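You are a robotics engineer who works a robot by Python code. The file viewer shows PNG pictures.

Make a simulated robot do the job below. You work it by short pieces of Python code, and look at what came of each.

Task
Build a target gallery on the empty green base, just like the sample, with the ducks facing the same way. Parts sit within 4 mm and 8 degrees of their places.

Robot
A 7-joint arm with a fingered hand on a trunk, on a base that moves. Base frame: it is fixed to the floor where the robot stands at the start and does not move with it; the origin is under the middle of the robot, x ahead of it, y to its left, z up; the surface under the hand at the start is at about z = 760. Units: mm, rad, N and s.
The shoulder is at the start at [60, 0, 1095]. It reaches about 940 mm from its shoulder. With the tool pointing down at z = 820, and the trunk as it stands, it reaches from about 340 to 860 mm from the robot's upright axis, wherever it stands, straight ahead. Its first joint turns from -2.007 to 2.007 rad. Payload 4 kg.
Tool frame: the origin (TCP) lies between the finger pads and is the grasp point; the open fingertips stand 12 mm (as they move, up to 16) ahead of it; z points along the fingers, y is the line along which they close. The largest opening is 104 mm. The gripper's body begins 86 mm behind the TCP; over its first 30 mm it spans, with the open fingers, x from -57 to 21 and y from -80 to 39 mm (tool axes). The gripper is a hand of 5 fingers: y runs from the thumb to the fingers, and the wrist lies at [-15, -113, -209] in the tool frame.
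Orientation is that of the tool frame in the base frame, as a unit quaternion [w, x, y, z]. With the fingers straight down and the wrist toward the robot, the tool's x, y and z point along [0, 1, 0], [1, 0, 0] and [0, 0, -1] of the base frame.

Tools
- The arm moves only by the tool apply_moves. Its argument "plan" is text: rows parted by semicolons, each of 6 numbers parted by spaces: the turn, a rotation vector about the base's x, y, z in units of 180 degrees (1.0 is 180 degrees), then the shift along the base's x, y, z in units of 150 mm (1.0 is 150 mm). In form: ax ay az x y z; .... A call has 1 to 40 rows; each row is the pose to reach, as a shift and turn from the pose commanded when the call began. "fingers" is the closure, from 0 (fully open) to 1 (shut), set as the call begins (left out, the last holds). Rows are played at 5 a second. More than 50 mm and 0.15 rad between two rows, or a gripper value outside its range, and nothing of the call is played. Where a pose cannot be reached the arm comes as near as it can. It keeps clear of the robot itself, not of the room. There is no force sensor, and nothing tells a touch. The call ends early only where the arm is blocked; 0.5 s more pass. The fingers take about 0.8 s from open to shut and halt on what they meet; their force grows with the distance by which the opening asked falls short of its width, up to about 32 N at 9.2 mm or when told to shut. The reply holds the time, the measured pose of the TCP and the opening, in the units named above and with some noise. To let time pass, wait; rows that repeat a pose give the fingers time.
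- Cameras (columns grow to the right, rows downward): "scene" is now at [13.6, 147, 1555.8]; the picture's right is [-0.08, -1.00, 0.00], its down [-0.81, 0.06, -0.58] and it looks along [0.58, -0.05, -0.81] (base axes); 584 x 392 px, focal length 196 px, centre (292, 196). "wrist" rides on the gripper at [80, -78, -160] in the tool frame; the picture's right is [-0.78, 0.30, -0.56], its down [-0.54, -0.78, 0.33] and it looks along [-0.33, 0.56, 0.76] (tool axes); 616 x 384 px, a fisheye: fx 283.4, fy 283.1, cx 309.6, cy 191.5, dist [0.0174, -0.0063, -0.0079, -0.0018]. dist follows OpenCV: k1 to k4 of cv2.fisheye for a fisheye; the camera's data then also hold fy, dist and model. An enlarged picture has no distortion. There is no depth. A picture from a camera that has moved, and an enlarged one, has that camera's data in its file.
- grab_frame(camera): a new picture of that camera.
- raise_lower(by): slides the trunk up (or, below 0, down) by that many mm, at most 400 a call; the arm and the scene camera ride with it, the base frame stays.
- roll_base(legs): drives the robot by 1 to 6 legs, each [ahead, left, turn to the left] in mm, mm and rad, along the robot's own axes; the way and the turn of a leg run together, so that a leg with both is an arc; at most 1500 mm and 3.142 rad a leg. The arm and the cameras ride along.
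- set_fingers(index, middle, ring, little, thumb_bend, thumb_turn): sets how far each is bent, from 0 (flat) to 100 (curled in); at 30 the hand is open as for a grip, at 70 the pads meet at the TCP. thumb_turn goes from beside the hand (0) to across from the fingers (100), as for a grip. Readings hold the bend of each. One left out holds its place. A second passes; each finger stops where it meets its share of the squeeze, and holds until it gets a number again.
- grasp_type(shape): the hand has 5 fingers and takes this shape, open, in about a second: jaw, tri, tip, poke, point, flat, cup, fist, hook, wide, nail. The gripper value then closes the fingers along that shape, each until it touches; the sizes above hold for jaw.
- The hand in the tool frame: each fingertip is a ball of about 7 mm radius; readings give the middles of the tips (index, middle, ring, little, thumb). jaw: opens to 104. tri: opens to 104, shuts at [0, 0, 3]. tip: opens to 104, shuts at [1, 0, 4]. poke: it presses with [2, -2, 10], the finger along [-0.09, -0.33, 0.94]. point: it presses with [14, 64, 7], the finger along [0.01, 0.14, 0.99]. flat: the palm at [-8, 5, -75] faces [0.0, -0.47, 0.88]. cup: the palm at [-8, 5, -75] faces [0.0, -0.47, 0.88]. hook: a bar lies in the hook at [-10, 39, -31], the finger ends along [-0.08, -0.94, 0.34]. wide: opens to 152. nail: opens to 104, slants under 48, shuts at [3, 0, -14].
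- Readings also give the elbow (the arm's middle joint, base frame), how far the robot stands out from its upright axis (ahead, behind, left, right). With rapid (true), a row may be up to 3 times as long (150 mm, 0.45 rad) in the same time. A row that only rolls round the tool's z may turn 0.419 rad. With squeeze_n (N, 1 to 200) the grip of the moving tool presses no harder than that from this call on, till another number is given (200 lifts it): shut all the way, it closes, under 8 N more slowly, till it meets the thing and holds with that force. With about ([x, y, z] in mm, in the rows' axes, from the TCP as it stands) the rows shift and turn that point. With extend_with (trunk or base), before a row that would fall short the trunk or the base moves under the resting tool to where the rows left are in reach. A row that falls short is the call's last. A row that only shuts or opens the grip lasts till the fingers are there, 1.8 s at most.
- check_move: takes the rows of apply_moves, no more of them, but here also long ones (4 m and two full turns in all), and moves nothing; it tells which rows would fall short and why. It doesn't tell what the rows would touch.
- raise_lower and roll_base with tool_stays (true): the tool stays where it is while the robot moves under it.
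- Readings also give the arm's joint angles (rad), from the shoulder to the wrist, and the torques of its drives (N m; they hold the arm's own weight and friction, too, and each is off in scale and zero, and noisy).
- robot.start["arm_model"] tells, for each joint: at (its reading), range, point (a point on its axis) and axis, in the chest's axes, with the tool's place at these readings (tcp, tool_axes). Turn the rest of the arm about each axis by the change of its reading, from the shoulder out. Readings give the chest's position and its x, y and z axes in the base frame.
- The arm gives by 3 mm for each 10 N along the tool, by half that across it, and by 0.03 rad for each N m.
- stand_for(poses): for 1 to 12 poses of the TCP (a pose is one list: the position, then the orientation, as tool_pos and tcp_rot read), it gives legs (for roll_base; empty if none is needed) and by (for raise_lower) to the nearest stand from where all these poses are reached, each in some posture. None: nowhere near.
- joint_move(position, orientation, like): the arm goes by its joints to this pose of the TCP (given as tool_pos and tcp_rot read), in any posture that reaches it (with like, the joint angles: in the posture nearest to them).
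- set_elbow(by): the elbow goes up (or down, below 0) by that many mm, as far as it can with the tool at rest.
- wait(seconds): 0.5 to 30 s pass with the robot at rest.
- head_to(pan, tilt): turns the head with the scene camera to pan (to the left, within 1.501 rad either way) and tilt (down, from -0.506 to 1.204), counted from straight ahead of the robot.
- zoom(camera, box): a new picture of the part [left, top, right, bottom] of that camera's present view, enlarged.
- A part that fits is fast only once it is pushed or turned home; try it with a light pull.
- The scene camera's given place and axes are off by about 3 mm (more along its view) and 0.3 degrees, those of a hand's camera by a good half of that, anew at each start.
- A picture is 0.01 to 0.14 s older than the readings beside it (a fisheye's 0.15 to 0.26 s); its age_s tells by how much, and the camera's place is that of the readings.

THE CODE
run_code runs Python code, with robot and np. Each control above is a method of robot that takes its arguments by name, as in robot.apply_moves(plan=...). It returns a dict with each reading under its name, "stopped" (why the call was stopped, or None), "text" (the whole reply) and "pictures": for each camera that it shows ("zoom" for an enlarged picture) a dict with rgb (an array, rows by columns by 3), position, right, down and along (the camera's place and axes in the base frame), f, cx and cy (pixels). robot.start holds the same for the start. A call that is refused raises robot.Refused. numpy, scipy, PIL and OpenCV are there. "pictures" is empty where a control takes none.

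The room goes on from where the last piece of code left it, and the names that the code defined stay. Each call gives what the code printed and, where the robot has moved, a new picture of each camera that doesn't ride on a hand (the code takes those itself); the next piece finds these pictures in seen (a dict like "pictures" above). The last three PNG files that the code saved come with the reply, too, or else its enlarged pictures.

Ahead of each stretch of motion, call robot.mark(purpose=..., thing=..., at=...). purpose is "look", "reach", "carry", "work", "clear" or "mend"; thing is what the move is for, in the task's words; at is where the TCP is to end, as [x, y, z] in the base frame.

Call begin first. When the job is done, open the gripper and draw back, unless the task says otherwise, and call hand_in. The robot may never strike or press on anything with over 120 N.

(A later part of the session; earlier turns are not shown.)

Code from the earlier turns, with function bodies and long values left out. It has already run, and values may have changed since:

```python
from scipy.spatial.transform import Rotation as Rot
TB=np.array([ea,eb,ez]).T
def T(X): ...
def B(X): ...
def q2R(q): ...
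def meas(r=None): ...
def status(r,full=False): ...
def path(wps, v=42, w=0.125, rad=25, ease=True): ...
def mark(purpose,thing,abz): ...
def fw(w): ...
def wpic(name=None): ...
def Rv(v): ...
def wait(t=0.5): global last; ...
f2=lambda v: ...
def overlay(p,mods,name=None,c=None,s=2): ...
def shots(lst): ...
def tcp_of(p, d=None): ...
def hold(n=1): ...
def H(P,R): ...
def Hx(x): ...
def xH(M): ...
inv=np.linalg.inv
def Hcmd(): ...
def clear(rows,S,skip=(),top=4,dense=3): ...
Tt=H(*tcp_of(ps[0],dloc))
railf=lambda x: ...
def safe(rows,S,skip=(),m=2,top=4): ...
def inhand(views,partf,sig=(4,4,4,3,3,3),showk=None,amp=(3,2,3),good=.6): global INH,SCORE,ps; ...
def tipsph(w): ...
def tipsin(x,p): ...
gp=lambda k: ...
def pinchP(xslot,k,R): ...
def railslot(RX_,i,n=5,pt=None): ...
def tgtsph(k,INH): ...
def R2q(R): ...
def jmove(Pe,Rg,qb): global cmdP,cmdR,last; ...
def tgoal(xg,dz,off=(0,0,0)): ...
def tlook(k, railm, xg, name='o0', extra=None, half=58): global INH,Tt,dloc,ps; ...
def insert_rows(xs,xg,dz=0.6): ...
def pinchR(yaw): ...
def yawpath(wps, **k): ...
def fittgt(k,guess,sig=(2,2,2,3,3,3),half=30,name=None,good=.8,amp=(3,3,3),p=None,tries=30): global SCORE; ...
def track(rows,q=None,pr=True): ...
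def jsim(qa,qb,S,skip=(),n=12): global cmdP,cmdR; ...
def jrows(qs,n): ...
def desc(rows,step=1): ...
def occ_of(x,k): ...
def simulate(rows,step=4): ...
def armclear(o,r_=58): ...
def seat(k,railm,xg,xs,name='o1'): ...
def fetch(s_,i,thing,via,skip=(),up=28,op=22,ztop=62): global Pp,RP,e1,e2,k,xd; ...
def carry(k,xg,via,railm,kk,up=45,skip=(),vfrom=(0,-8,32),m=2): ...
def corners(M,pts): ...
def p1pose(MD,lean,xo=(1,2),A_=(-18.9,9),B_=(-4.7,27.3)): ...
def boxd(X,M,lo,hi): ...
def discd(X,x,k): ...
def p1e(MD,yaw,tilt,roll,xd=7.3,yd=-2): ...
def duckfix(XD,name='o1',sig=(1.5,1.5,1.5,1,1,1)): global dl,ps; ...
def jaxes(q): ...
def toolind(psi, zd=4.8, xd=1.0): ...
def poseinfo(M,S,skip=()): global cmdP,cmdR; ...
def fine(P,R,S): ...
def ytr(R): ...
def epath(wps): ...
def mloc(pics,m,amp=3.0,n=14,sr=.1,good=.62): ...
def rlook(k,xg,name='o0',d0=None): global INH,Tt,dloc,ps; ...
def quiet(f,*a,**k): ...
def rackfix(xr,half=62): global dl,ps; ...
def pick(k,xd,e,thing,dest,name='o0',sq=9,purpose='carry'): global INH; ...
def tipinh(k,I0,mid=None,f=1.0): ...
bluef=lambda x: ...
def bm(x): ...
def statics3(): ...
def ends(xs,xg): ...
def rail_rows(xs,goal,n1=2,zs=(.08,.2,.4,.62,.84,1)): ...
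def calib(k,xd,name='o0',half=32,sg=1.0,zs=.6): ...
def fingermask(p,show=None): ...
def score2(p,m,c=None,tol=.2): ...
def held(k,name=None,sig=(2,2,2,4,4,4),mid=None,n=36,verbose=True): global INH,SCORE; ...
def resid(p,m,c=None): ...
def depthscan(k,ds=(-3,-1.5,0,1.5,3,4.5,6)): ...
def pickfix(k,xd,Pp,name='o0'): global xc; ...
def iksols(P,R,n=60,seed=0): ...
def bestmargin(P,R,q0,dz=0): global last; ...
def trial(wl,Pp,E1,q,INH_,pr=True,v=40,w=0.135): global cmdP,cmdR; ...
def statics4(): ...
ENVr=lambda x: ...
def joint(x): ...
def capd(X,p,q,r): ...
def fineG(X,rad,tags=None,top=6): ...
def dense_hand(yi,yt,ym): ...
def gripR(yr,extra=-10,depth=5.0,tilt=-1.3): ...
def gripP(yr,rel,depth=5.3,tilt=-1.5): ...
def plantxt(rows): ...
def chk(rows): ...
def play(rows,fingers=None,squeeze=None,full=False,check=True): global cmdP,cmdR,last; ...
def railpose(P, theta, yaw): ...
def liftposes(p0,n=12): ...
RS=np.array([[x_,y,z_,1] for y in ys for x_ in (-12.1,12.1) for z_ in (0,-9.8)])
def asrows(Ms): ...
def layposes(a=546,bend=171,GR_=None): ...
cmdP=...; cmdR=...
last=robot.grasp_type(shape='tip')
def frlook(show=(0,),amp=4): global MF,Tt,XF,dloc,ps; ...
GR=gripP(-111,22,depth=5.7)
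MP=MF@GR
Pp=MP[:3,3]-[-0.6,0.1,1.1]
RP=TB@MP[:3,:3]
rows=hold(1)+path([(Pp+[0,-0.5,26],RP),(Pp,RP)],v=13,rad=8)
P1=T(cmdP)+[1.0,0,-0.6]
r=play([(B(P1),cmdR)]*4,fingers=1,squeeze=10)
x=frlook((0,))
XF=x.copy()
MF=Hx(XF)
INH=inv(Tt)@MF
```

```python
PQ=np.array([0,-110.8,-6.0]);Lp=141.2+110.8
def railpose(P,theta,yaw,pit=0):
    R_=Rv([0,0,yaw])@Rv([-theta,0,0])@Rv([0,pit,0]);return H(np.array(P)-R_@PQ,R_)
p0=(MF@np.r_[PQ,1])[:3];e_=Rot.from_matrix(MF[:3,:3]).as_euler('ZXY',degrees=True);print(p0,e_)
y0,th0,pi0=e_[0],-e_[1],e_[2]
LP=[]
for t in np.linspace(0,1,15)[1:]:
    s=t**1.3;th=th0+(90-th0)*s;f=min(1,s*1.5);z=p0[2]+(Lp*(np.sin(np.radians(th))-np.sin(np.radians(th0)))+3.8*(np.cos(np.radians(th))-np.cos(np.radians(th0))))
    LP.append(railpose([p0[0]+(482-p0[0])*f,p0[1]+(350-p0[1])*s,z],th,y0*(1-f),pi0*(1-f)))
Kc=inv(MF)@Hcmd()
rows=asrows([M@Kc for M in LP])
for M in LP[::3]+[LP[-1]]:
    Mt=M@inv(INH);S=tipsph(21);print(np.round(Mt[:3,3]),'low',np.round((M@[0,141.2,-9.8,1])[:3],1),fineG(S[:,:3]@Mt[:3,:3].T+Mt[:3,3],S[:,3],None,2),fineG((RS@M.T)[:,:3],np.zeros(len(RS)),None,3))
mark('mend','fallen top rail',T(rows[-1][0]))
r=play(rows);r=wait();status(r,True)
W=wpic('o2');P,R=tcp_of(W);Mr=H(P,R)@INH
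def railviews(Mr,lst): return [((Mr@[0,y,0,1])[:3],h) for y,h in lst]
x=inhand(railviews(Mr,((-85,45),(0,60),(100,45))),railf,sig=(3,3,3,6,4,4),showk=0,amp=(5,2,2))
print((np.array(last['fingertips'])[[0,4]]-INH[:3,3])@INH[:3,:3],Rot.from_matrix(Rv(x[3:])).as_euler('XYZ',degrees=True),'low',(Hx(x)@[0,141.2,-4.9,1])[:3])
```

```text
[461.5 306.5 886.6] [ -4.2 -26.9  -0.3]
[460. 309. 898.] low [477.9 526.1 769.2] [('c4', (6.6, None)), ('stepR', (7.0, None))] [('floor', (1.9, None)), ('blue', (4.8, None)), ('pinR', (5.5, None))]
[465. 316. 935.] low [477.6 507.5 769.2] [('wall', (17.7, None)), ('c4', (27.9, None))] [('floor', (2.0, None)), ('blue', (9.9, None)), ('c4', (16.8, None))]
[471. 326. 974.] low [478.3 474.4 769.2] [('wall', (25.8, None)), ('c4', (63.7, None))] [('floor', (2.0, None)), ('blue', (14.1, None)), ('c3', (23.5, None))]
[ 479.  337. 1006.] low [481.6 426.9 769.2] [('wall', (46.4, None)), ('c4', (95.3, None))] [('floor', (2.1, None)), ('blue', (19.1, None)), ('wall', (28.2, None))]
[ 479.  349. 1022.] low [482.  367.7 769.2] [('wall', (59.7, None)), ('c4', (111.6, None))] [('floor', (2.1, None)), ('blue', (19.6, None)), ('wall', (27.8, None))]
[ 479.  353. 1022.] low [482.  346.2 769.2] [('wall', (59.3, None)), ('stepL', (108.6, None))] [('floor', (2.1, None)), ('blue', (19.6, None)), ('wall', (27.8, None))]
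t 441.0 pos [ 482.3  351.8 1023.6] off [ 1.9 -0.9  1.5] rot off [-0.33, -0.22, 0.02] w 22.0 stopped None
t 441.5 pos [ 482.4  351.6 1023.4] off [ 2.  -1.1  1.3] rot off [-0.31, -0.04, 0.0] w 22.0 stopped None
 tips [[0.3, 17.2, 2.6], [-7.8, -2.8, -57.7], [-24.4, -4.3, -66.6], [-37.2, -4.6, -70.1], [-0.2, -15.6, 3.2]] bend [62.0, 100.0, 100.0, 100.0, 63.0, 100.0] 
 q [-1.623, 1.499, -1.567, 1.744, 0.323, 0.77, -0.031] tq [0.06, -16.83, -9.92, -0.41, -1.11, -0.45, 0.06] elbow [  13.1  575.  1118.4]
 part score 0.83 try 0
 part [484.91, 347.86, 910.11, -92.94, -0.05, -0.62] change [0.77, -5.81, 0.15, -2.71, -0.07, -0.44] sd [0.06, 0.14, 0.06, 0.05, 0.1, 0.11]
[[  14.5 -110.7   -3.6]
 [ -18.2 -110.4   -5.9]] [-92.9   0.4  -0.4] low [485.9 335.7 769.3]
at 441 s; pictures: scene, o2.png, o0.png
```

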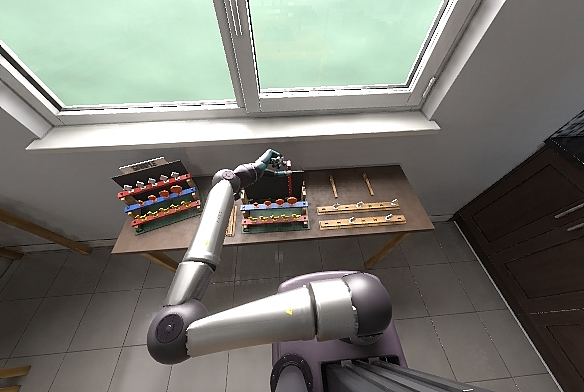

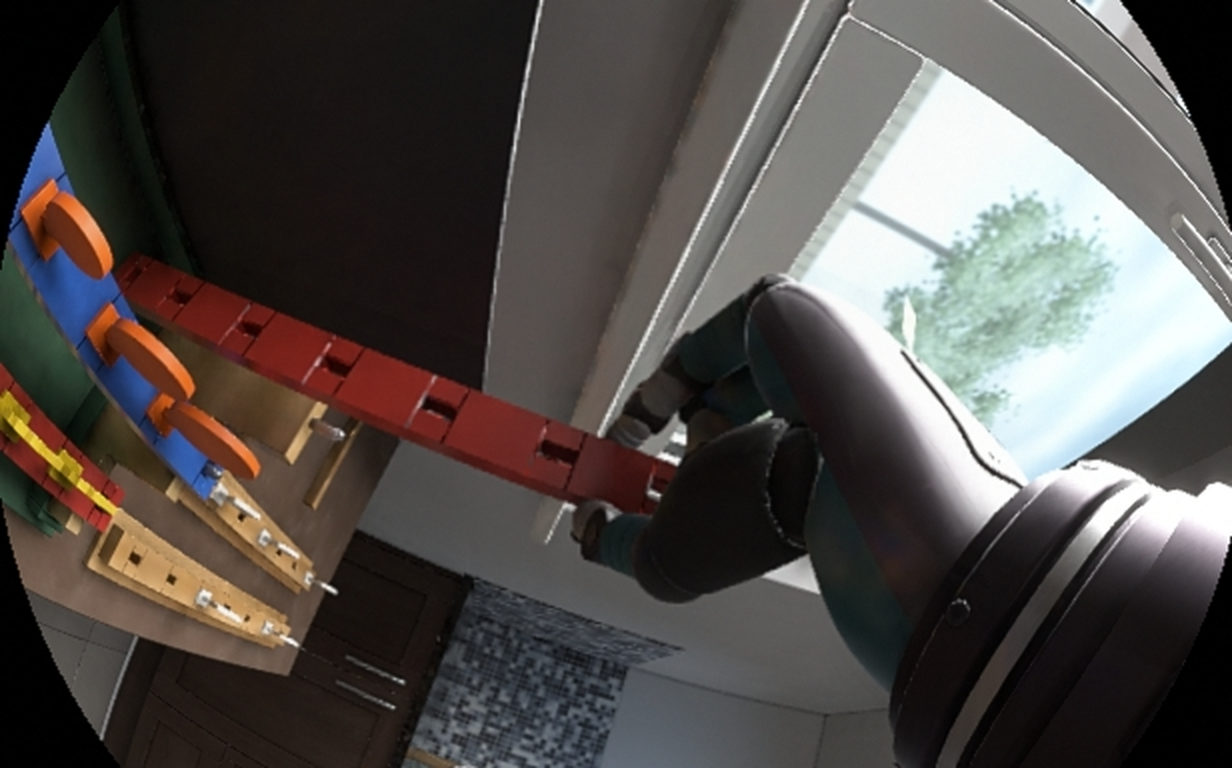

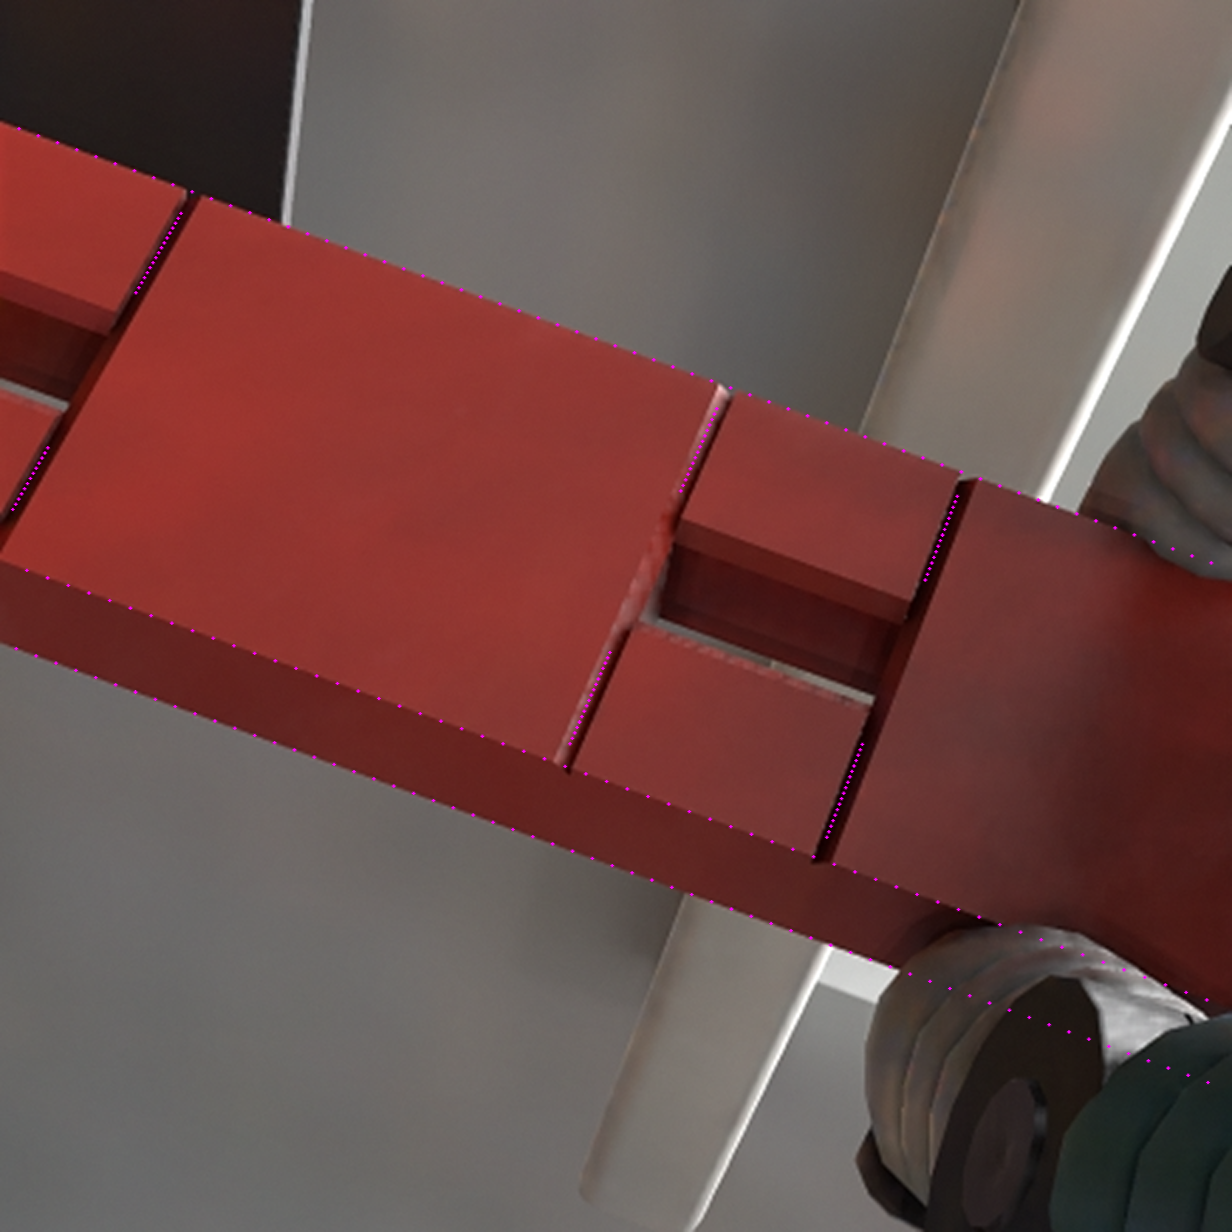

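```python
P0=T(cmdP);R0_=cmdR;low=(Hx(x)@[0,141.2,-9.8,1])[:3];print(low)
Rv_=Rot.from_rotvec(TB@np.array([np.radians(4.0),0,0])).as_matrix()@R0_
Pe=np.array([P0[0]+(546-low[0]),215.0,P0[2]+(762+5-low[2])])
rows=path([(P0+[0,0,162],R0_),([P0[0]+2,222,P0[2]+162],Rv_),(Pe+[0,0,75],Rv_),(Pe,Rv_)],v=30,rad=22)
safe(rows,tipsph(21),m=20);assert armclear(simulate(rows))>25
mn=[]
for P_,R_ in rows:
    M=H(T(P_)+[2,-1,1],TB.T@R_)@INH;mn.append(fineG((RS@M.T)[:,:3],np.zeros(len(RS)),None,1)[0])
print(mn)
mark('mend','fallen top rail',Pe)
r=play(rows);r=wait(0.7);status(r,True)
W=wpic('o2');P,R=tcp_of(W);Mr=H(P,R)@INH
x=inhand(railviews(Mr,((-85,45),(0,60),(100,45))),railf,sig=(3,8,3,6,4,4),showk=2,amp=(5,2,2))
print((np.array(last['fingertips'])[[0,4]]-INH[:3,3])@INH[:3,:3],Rot.from_matrix(Rv(x[3:])).as_euler('XYZ',degrees=True),'low',(Hx(x)@[0,141.2,-4.9,1])[:3])
```

```text
[485.9 330.8 769.6]
 clearance [('wall', (62.1, 0.0, [1, 27, -5])), ('sill', (77.8, 17.0, [8, 37, -33])), ('C3', (89.9, 17.7, [86, -88, -174])), ('C2', (90.4, 17.7, [86, -88, -174]))]
   min [-1.63, 1.06, -1.81, 1.63, 0.19, 0.37, -0.38] max [-1.32, 1.48, -1.48, 1.86, 0.35, 0.89, -0.05] end [-1.32, 1.33, -1.48, 1.85, 0.35, 0.37, -0.18]
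   arm clearance (167, 'wall') joint margin [0.33, 1.23, 0.76, 0.8, 2.51, 1.12, 2.63]
[('floor', (15.0, None)), ('wall', (23.8, None)), ('blue', (24.5, None)), ('wall', (25.6, None)), ('wall', (26.5, None)), ('wall', (27.3, None)), ('wall', (27.3, None)), ('wall', (26.8, None)), ('wall', (29.8, None)), ('wall', (47.2, None)), ('pinR', (58.4, None)), ('stepR', (56.5, None)), ('stepR', (58.6, None)), ('wall', (62.9, None)), ('wall', (64.1, None)), ('floor', (54.7, None)), ('floor', (48.4, None)), ('floor', (47.5, None))]
t 445.5 pos [ 539.2  211.8 1020.3] off [-1.3 -3.2  0.8] rot off [-0.02, 0.01, -0.23] w 19.9 stopped None
t 446.2 pos [ 539.1  212.  1020.4] off [-1.4 -3.   0.9] rot off [-0.02, 0.01, -0.23] w 20.1 stopped None
 tips [[0.2, 16.6, 3.9], [-7.8, -2.8, -57.7], [-24.4, -4.3, -66.6], [-37.2, -4.6, -70.1], [-0.2, -15.6, 3.2]] bend [62.0, 100.0, 100.0, 100.0, 64.0, 100.0] 
 q [-1.319, 1.339, -1.475, 1.854, 0.353, 0.368, -0.173] tq [0.09, -16.01, -9.95, -1.85, -0.55, -0.65, 0.05] elbow [ 111.9  557.  1171.1]
 part score 0.77 try 0
 part [543.02, 215.07, 908.85, -89.84, -1.29, 0.51] change [-0.1, -2.3, -0.32, -0.95, -1.36, 1.07] sd [0.06, 0.13, 0.06, 0.05, 0.11, 0.12]
[[  14.3 -110.4   -4.8]
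 [ -17.9 -110.7   -4.9]] [-89.9  -1.2  -0.5] low [544.3 210.6 767.6]
at 446 s; pictures: scene, o2.png, o0.png
```

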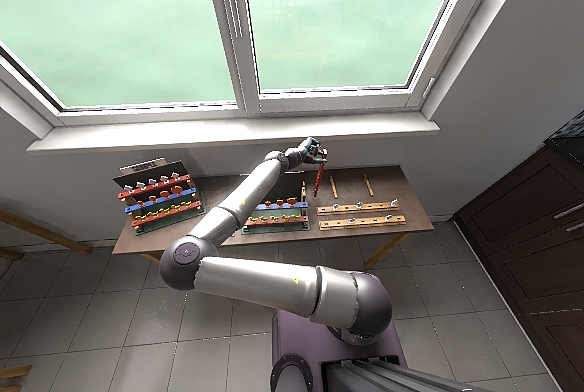

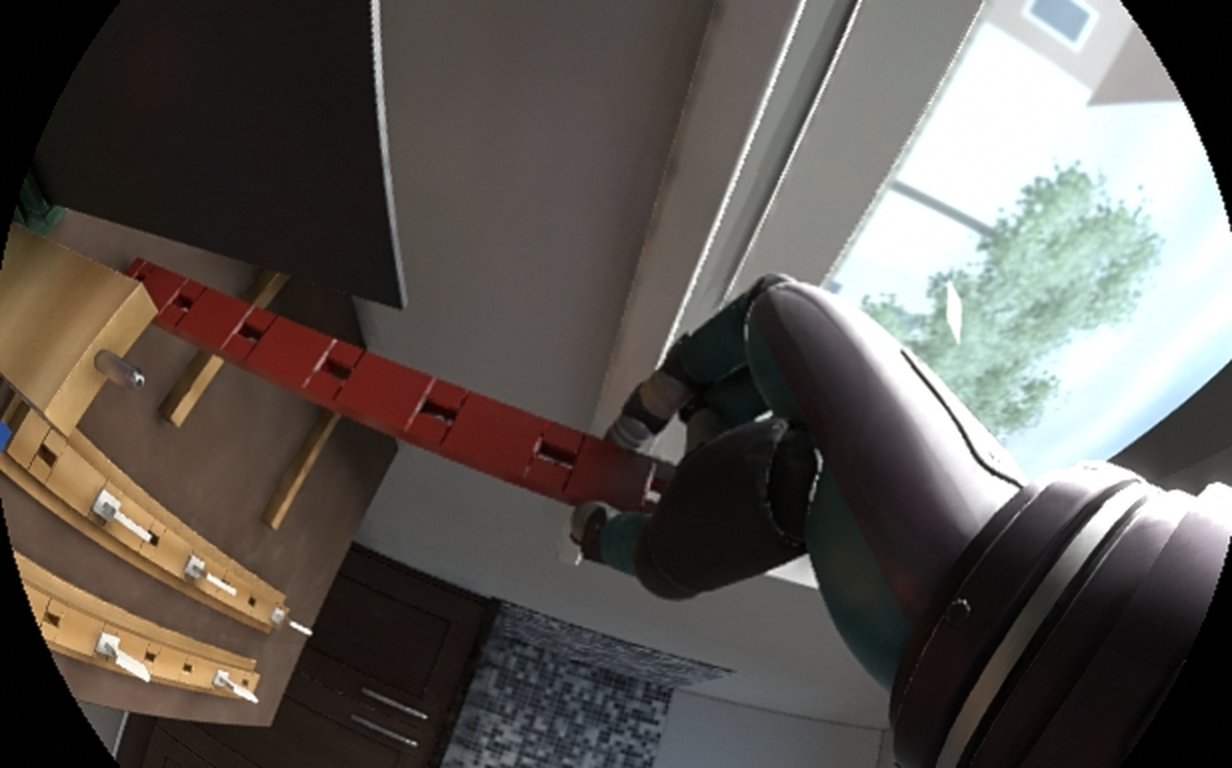

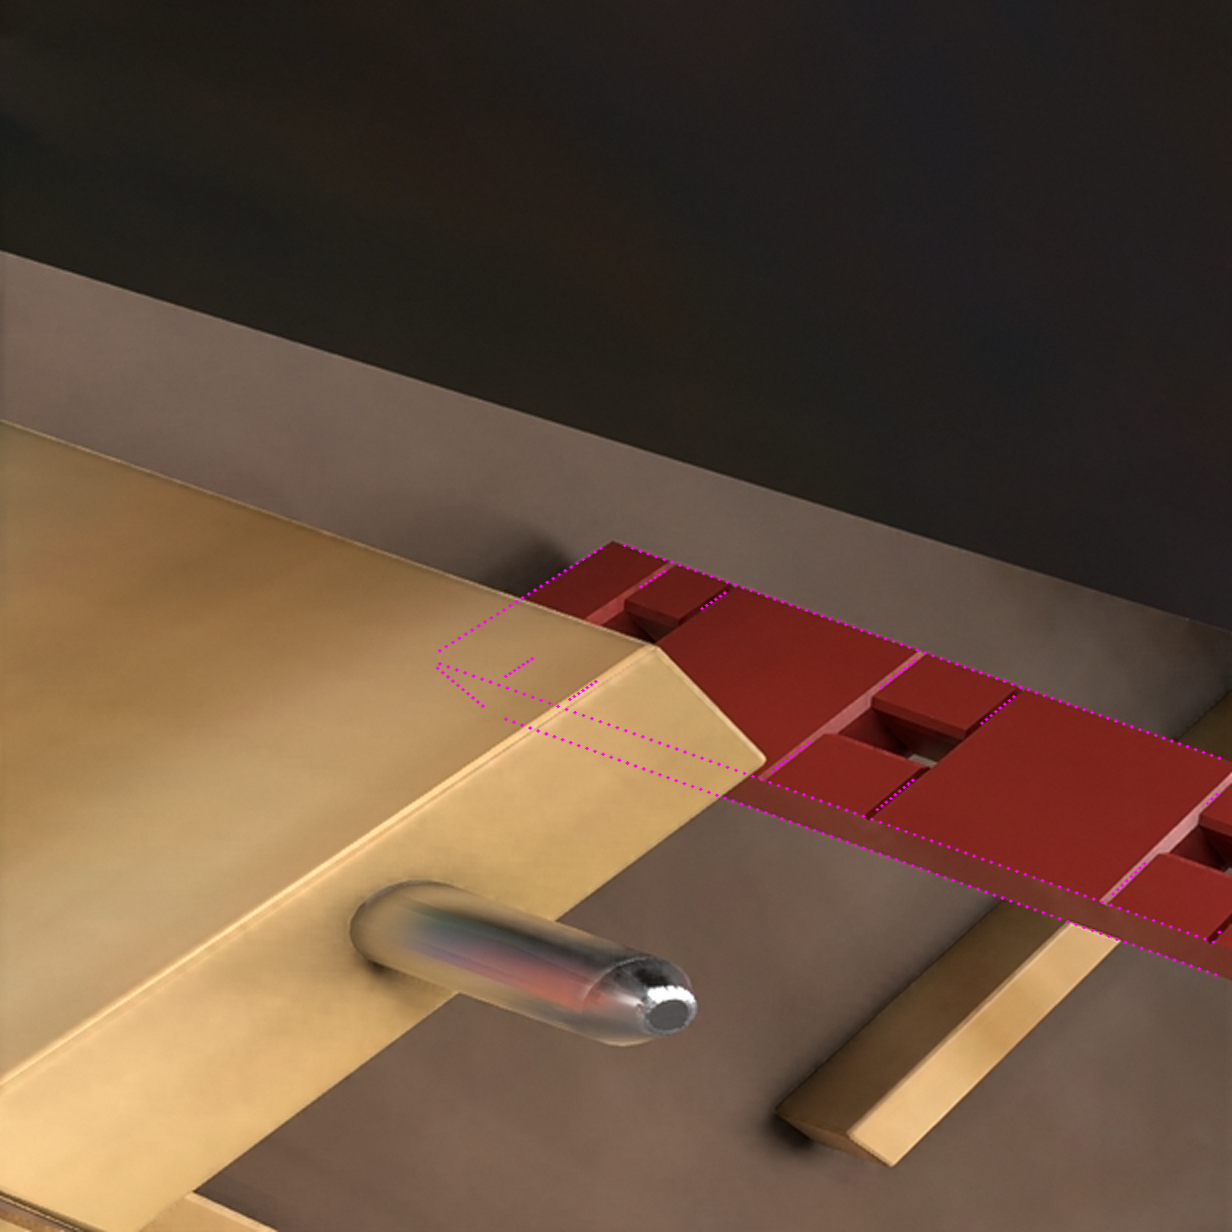

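```python
import inspect
P,R=tcp_of(shots([([543,215,900],60)])[0]) if False else (None,None)
xnow=np.array([543.0,215.1,908.85,-89.84,-1.29,0.51]);Mnow=Hx(xnow)
print('corner',(Mnow@[0,141.2,-9.8,1])[:3], 'cmd',f2(T(cmdP)),f2(ytr(TB.T@cmdR)))
def lay1(ths):
    out=[]
    for th in ths:
        t=min(1,(90-th)/35)
        c=np.array([544.3+1.7*t,205.6-34.6*t,761.9])
        R_=Rv([-th,0,0])@Rv(np.array([0,1,0])*(1-t)*0)  
        # keep the small twist of the rail at first and blend it out
        R0=Rv([89.84,0,0])@Mnow[:3,:3];rv=Rot.from_matrix(R0).as_rotvec(degrees=True)
        R_=Rv([-th,0,0])@Rv(rv*(1-t))
        out.append(H(c-R_@[0,141.2,-9.8],R_))
    return out
ths=[88.5,86.5,84,81,77.5,74,70,66,62,58,54,50,46,42,38,34,30,26.5,23.5,21.3,20]
Ms=lay1(ths);G=inv(Mnow)@Hcmd()
first=Mnow.copy();first[2,3]-=2.5;first[1,3]-=1.5
rows=asrows([first@G]+[M@G for M in Ms])
for (p,r_) in rows[::3]+[rows[-1]]: print(f2(T(p)),f2(ytr(TB.T@r_)))
chk(rows);clear(rows,tipsph(22),top=5)
o=np.array(track(rows,pr=False));print(np.abs(np.diff(o,axis=0)).max(1).round(2));armclear(o)
```

```text
corner [544.4 205.7 767.6] cmd [540.52, 215.0, 1019.48] [2.11, -1.2, -64.49]
[540.52, 213.5, 1016.98] [2.11, -1.2, -64.49]
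[541.1, 183.3, 1013.4] [1.79, -1.31, -58.65]
[542.27, 130.0, 1006.75] [1.26, -1.37, -48.65]
[543.67, 68.55, 988.98] [0.68, -1.27, -36.64]
[544.48, 16.81, 961.28] [0.28, -1.16, -24.63]
[544.48, -21.28, 924.87] [0.04, -1.19, -12.63]
[544.48, -49.91, 883.26] [-0.2, -1.18, -1.13]
[544.48, -62.23, 857.47] [-0.33, -1.14, 5.37]
[544.48, -62.23, 857.47] [-0.33, -1.14, 5.37]
22 rows: every row is in reach
 clearance [('wall', (65.4, 0.7, [86, -88, -174])), ('sill', (73.2, 11.0, [8, 37, -33])), ('stick2', (73.9, 21.7, [0, 18, 4])), ('rackB', (84.0, 21.7, [0, -18, 3])), ('table', (84.9, 21.7, [0, 18, 4]))]
[0.  0.1 0.1 0.1 0.1 0.1 0.1 0.1 0.2 0.2 0.2 0.2 0.2 0.2 0.2 0.1 0.1 0.1 0.1 0.  0. ]
   arm clearance (165, 'wall') joint margin [0.64, 0.84, 1.1, 0.72, 2.49, 1.64, 2.05]
at 446 s; pictures: scene
```

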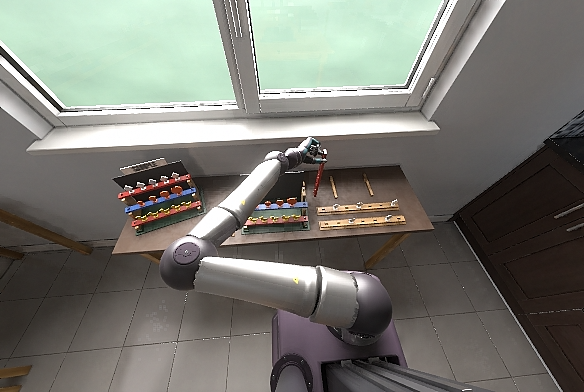

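```python
mark('mend','top red rail',T(rows[-1][0]))
r=play(rows,full=True)
INH_old=INH.copy()
P,R=meas(r)[0],None
Mg=H(T(np.array(r['tool_pos'])),TB.T@q2R(r['tcp_rot']))@INH
print(f2(xH(Mg)))
ps=shots(railviews(Mg,[(0,170),(100,60),(-100,60)]))
from PIL import Image
for i,p in enumerate(ps): print(i,p['rgb'].shape)
overlay(ps[0],[railf(xH(Mg))],'o0');overlay(ps[1],[railf(xH(Mg))],'o1');overlay(ps[2],[railf(xH(Mg))],'o2')
```

```text
t 451.6 pos [544.  -61.3 859.2] off [-0.4  0.9  1.7] rot off [-0.38, -0.13, 0.0] w 20.1 stopped None
 tips [[0.2, 16.6, 3.9], [-7.8, -2.8, -57.7], [-24.9, -3.8, -65.7], [-37.2, -4.6, -70.1], [-1.7, -15.9, 2.6]] bend [62.0, 100.0, 100.0, 100.0, 64.0, 100.0] 
 q [1.072, 0.967, 0.578, 1.513, 0.192, 0.311, -0.956] tq [-0.27, -20.64, 3.9, -5.02, 0.34, -0.43, 0.11] elbow [ 165.7  -26.1 1293.5]
[546.7, 44.47, 822.31, -20.07, -0.14, -0.13]
0 (616, 616, 3)
1 (616, 616, 3)
2 (616, 616, 3)
at 452 s; pictures: scene, o0.png, o1.png, o2.png
```

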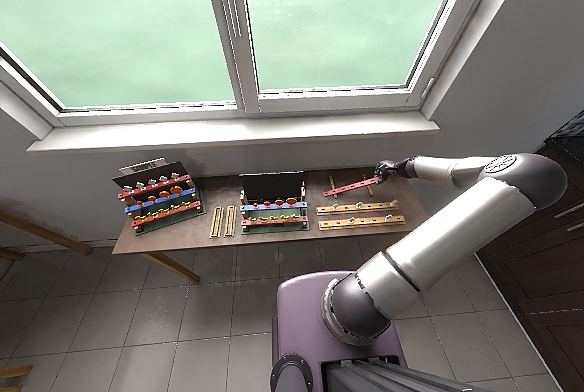

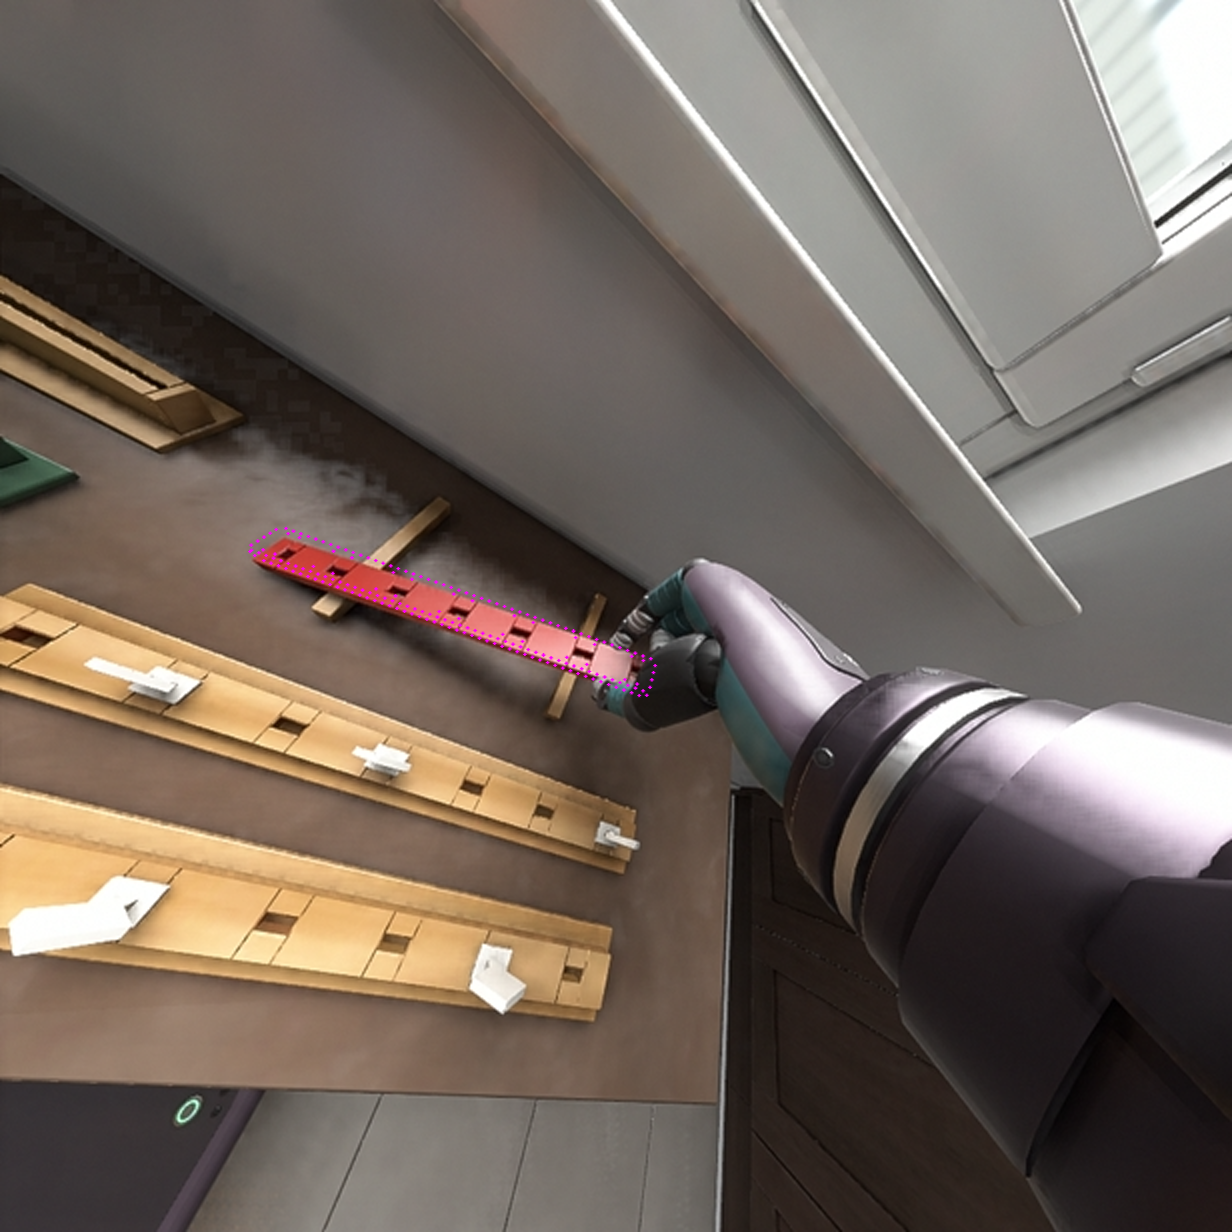

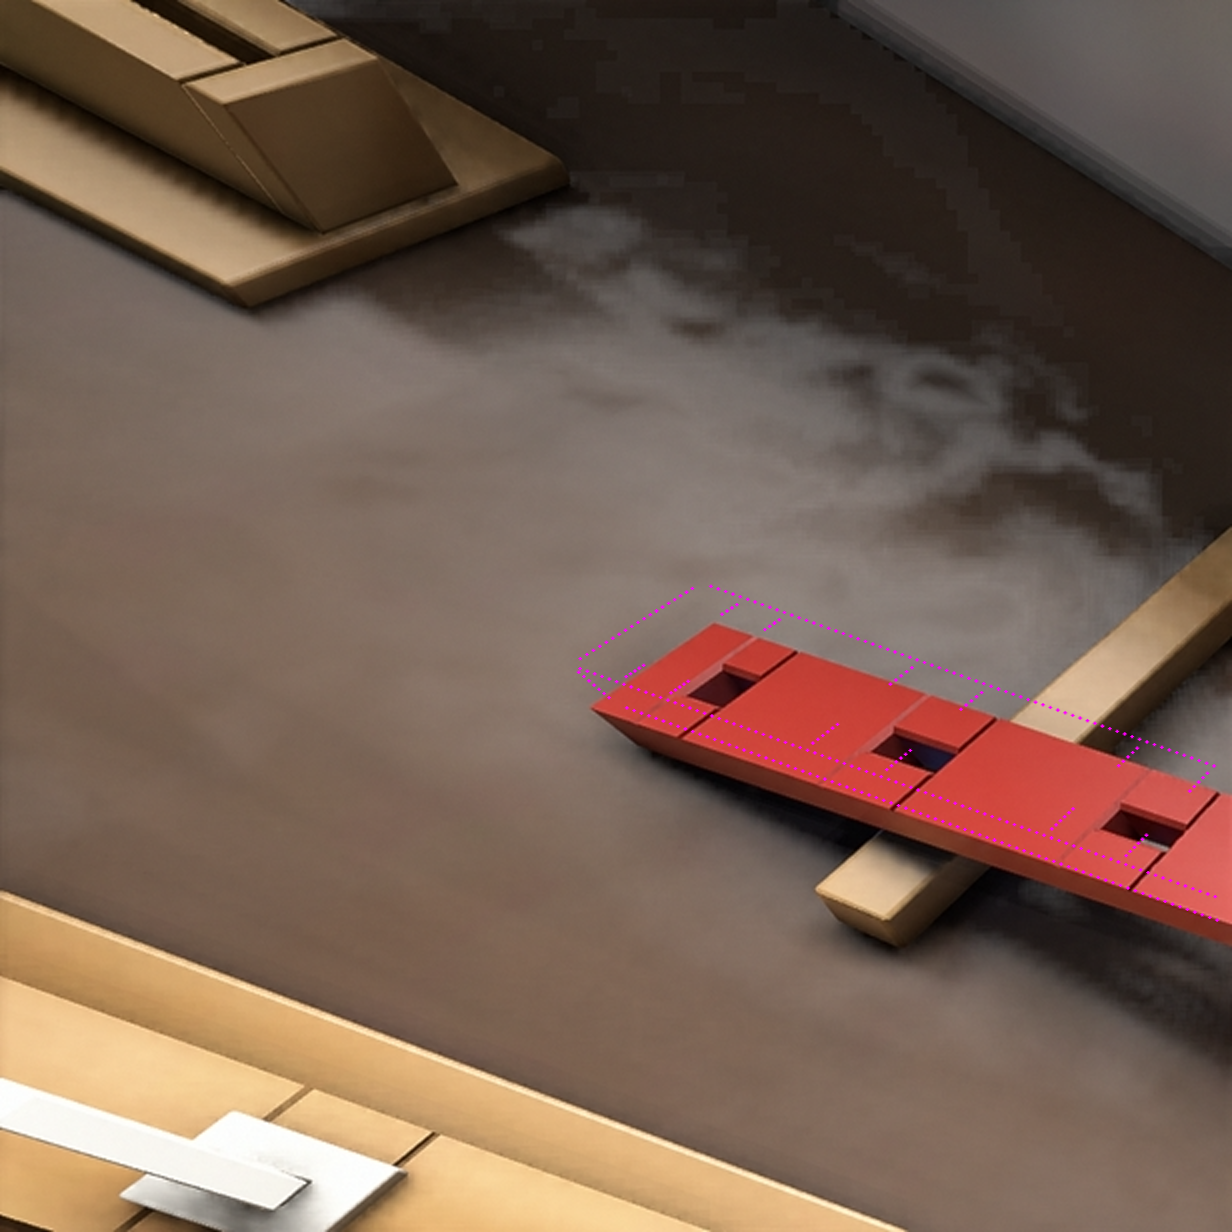

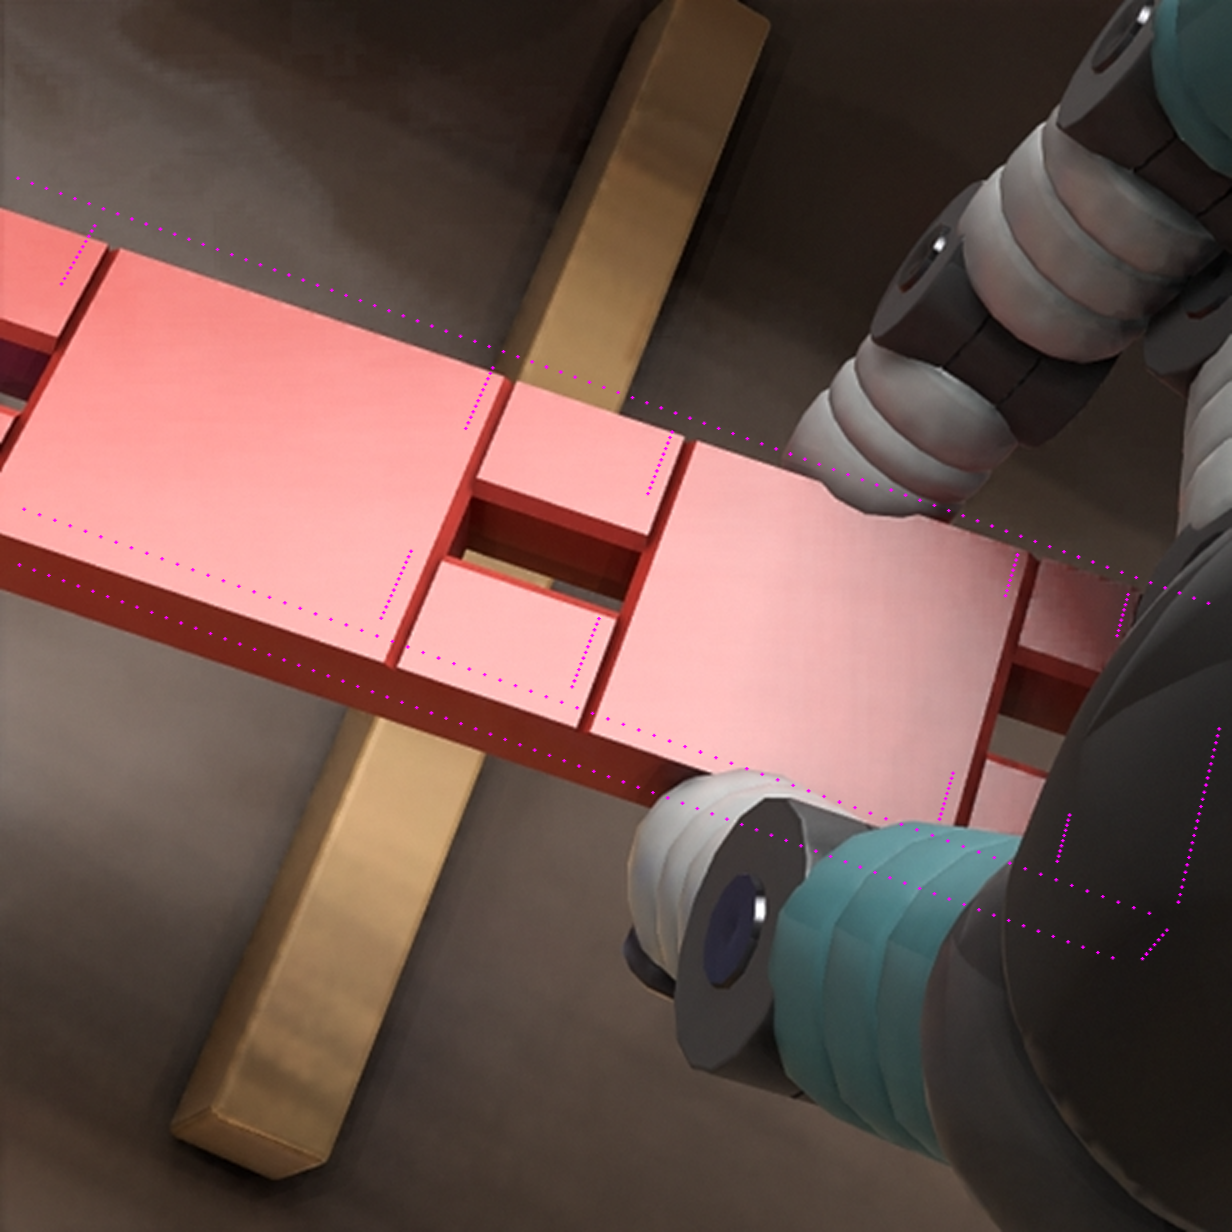

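```python
xs=inhand(railviews(Mg,[(100,60),(0,60),(-100,60)]),railf,sig=(4,4,4,3,3,3),amp=(4,3,4),showk=0)
print(SCORE)
M=Hx(xs);print('corner',f2((M@[0,141.2,-9.8,1])[:3]))
tips=np.array(last['fingertips']);Mt=H(*tcp_of(ps[0]))
for i in (0,4): print('tip in rail',f2((inv(M)@Mt@np.r_[tips[i],1])[:3]))
overlay(ps[2],[railf(xs)],'o1')
```

```text
part score 0.85 try 0
 part [544.8, 42.0, 819.36, -21.17, -0.21, 0.65] change [-1.72, -0.7, -2.41, -1.21, 0.07, 0.74] sd [0.04, 0.03, 0.1, 0.05, 0.13, 0.04]
0.85
corner [543.38, 170.12, 759.22]
tip in rail [14.62, -110.67, -4.66]
tip in rail [-17.93, -112.18, -4.84]
at 452 s; pictures: o0.png, o1.png
```

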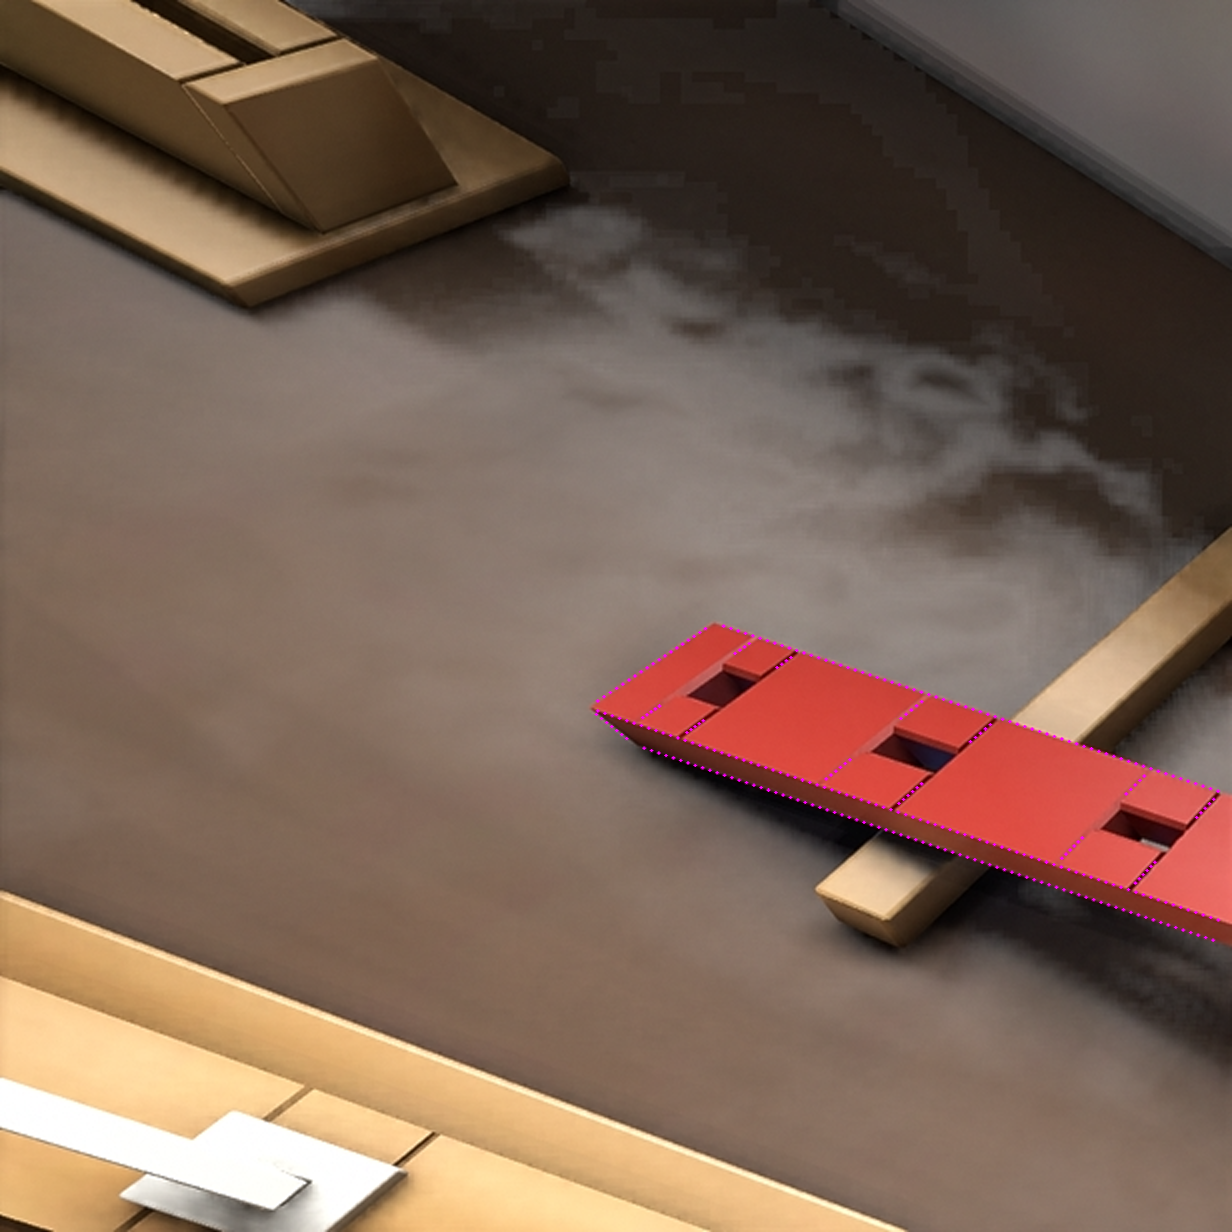

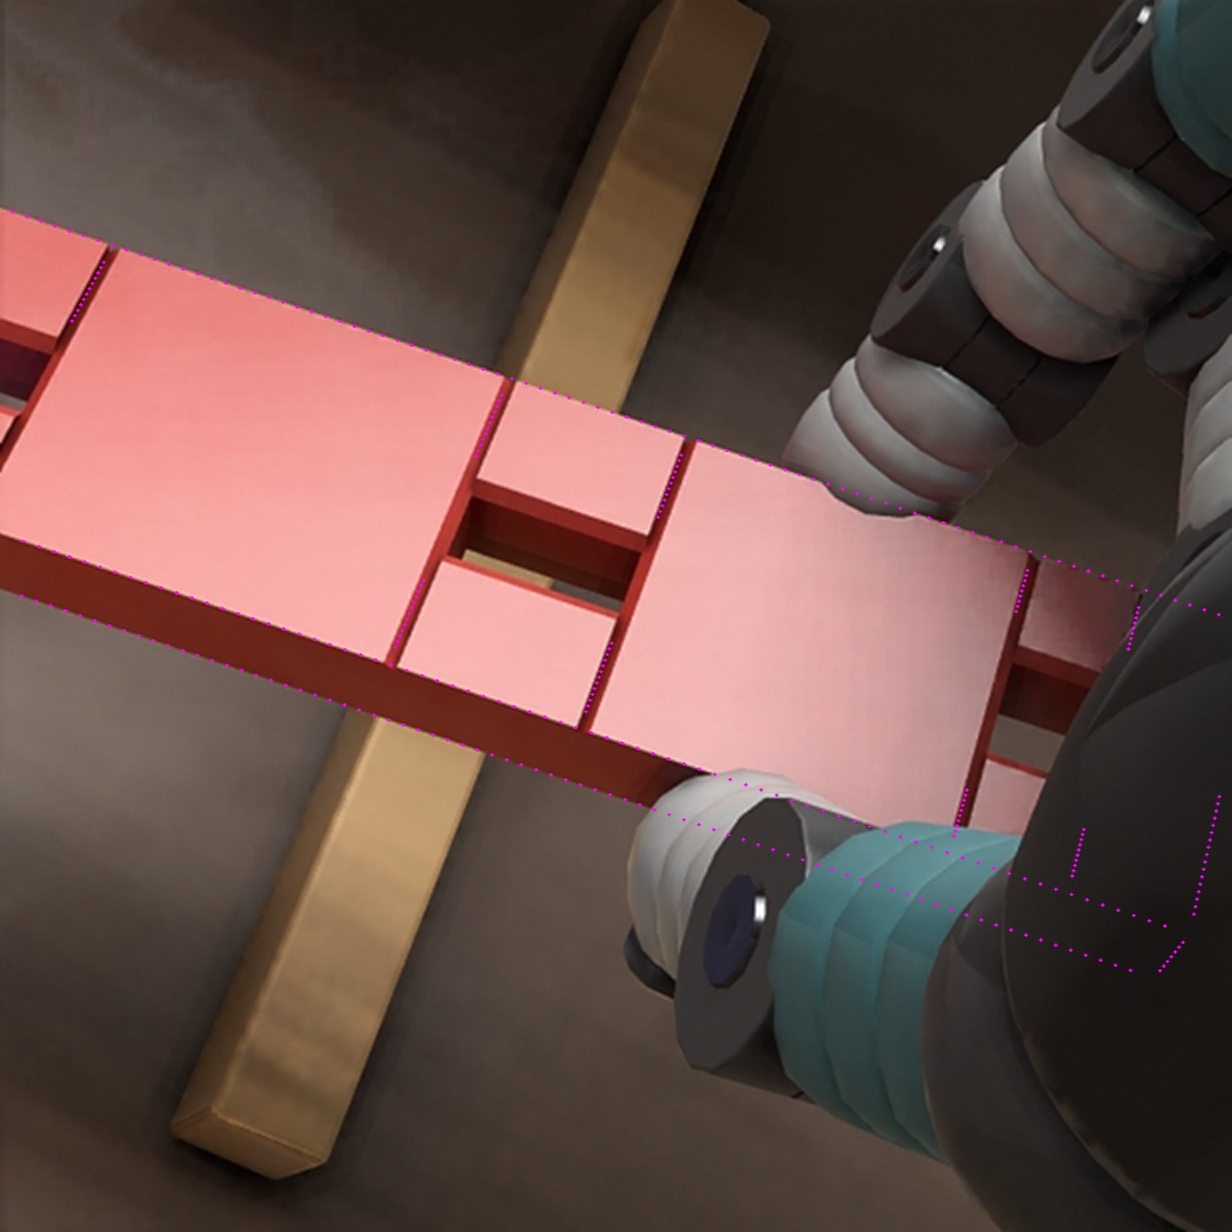

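```python
def lay2(a=544.8,bend=170.0):
    out=[];c=np.array([a,bend,761.9])
    for th in (19.6,17.5,14.6):
        R_=Rv([-th,0,0]);out.append(H(c-R_@[0,141.2,-9.8],R_))
    e=np.array([a,124.0,773.9]);yl=(inv(out[-1])@np.r_[e,1])[1]
    for th in (11.3,8,5,2.6,1.0,0.3):
        R_=Rv([-th,0,0]);out.append(H(e-R_@[0,yl,-9.8],R_))
    return out
Ms=lay2();G=inv(Hx(xs))@Hcmd()
rows=asrows([M@G for M in Ms])
for (p,r_),M in zip(rows,Ms): print(f2(T(p)),f2(ytr(TB.T@r_)),f2(xH(M)))
clear(rows,tipsph(22),top=5)
mark('mend','top red rail',T(rows[-1][0]))
r=play(rows,full=True)
Mg=H(T(np.array(r['tool_pos'])),TB.T@q2R(r['tcp_rot']))@INH
xs=inhand(railviews(Mg,[(100,60),(0,60),(-100,60)]),railf,sig=(4,4,4,3,3,3),amp=(4,3,4),showk=2)
M=Hx(xs);tips=np.array(last['fingertips']);Mt=H(*tcp_of(ps[0]))
for i in (0,4): print('tip in rail',f2((inv(M)@Mt@np.r_[tips[i],1])[:3]))
for y in (124-xs[1],-52-xs[1]): print(f2((M@[0,y,-9.8,1])[:3]))
```

```text
[543.32, -64.96, 853.74] [-1.03, -1.03, 6.94] [544.8, 40.27, 818.5, -19.6, 0.0, 0.0]
[543.32, -68.17, 845.07] [-1.07, -0.99, 9.04] [544.8, 38.28, 813.71, -17.5, 0.0, 0.0]
[543.32, -72.07, 832.91] [-1.12, -0.94, 11.94] [544.8, 35.83, 806.98, -14.6, 0.0, 0.0]
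[543.32, -75.14, 821.54] [-1.17, -0.87, 15.24] [544.8, 34.08, 801.86, -11.3, 0.0, 0.0]
[543.32, -77.55, 810.0] [-1.22, -0.8, 18.54] [544.8, 32.61, 796.64, -8.0, 0.0, 0.0]
[543.32, -79.16, 799.4] [-1.26, -0.74, 21.54] [544.8, 31.55, 791.83, -5.0, 0.0, 0.0]
[543.32, -80.05, 790.87] [-1.29, -0.69, 23.94] [544.8, 30.88, 787.94, -2.6, 0.0, 0.0]
[543.32, -80.45, 785.17] [-1.31, -0.65, 25.54] [544.8, 30.52, 785.33, -1.0, 0.0, 0.0]
[543.32, -80.57, 782.67] [-1.32, -0.63, 26.24] [544.8, 30.39, 784.19, -0.3, 0.0, 0.0]
 clearance [('table', (10.3, 8.7, [0, 18, 4])), ('stick2', (11.1, 8.7, [0, -18, 3])), ('rackB', (35.3, 8.7, [0, -27, -17])), ('B6', (42.4, 8.7, [0, -33, -50])), ('sill', (98.3, 0.0, [-9, 28, -90]))]
t 453.9 pos [541.  -81.5 782.2] off [-2.3 -0.9 -0.5] rot off [-0.03, -0.1, 0.04] w 22.9 stopped None
 tips [[-0.8, 18.2, 3.7], [-7.8, -2.8, -57.7], [-24.9, -3.8, -65.7], [-37.2, -4.6, -70.1], [-0.1, -16.0, 2.2]] bend [62.0, 100.0, 100.0, 100.0, 63.0, 100.0] 
 q [1.168, 1.326, 0.658, 1.182, 0.248, 0.644, -1.021] tq [0.23, -22.23, 4.95, -4.25, 0.78, 0.23, 0.1] elbow [ 162.4  -87.4 1181.2]
 part score 0.84 try 0
 part [543.15, 31.84, 784.28, 0.04, 0.45, 0.02] change [0.22, -0.67, 1.46, 0.08, 0.4, -0.08] sd [0.04, 0.05, 0.09, 0.04, 0.13, 0.02]
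tip in rail [16.17, -111.0, -6.09]
tip in rail [-18.05, -110.28, -5.21]
[543.04, 124.01, 774.54]
[543.11, -51.99, 774.43]
at 454 s; pictures: scene, o0.png
```

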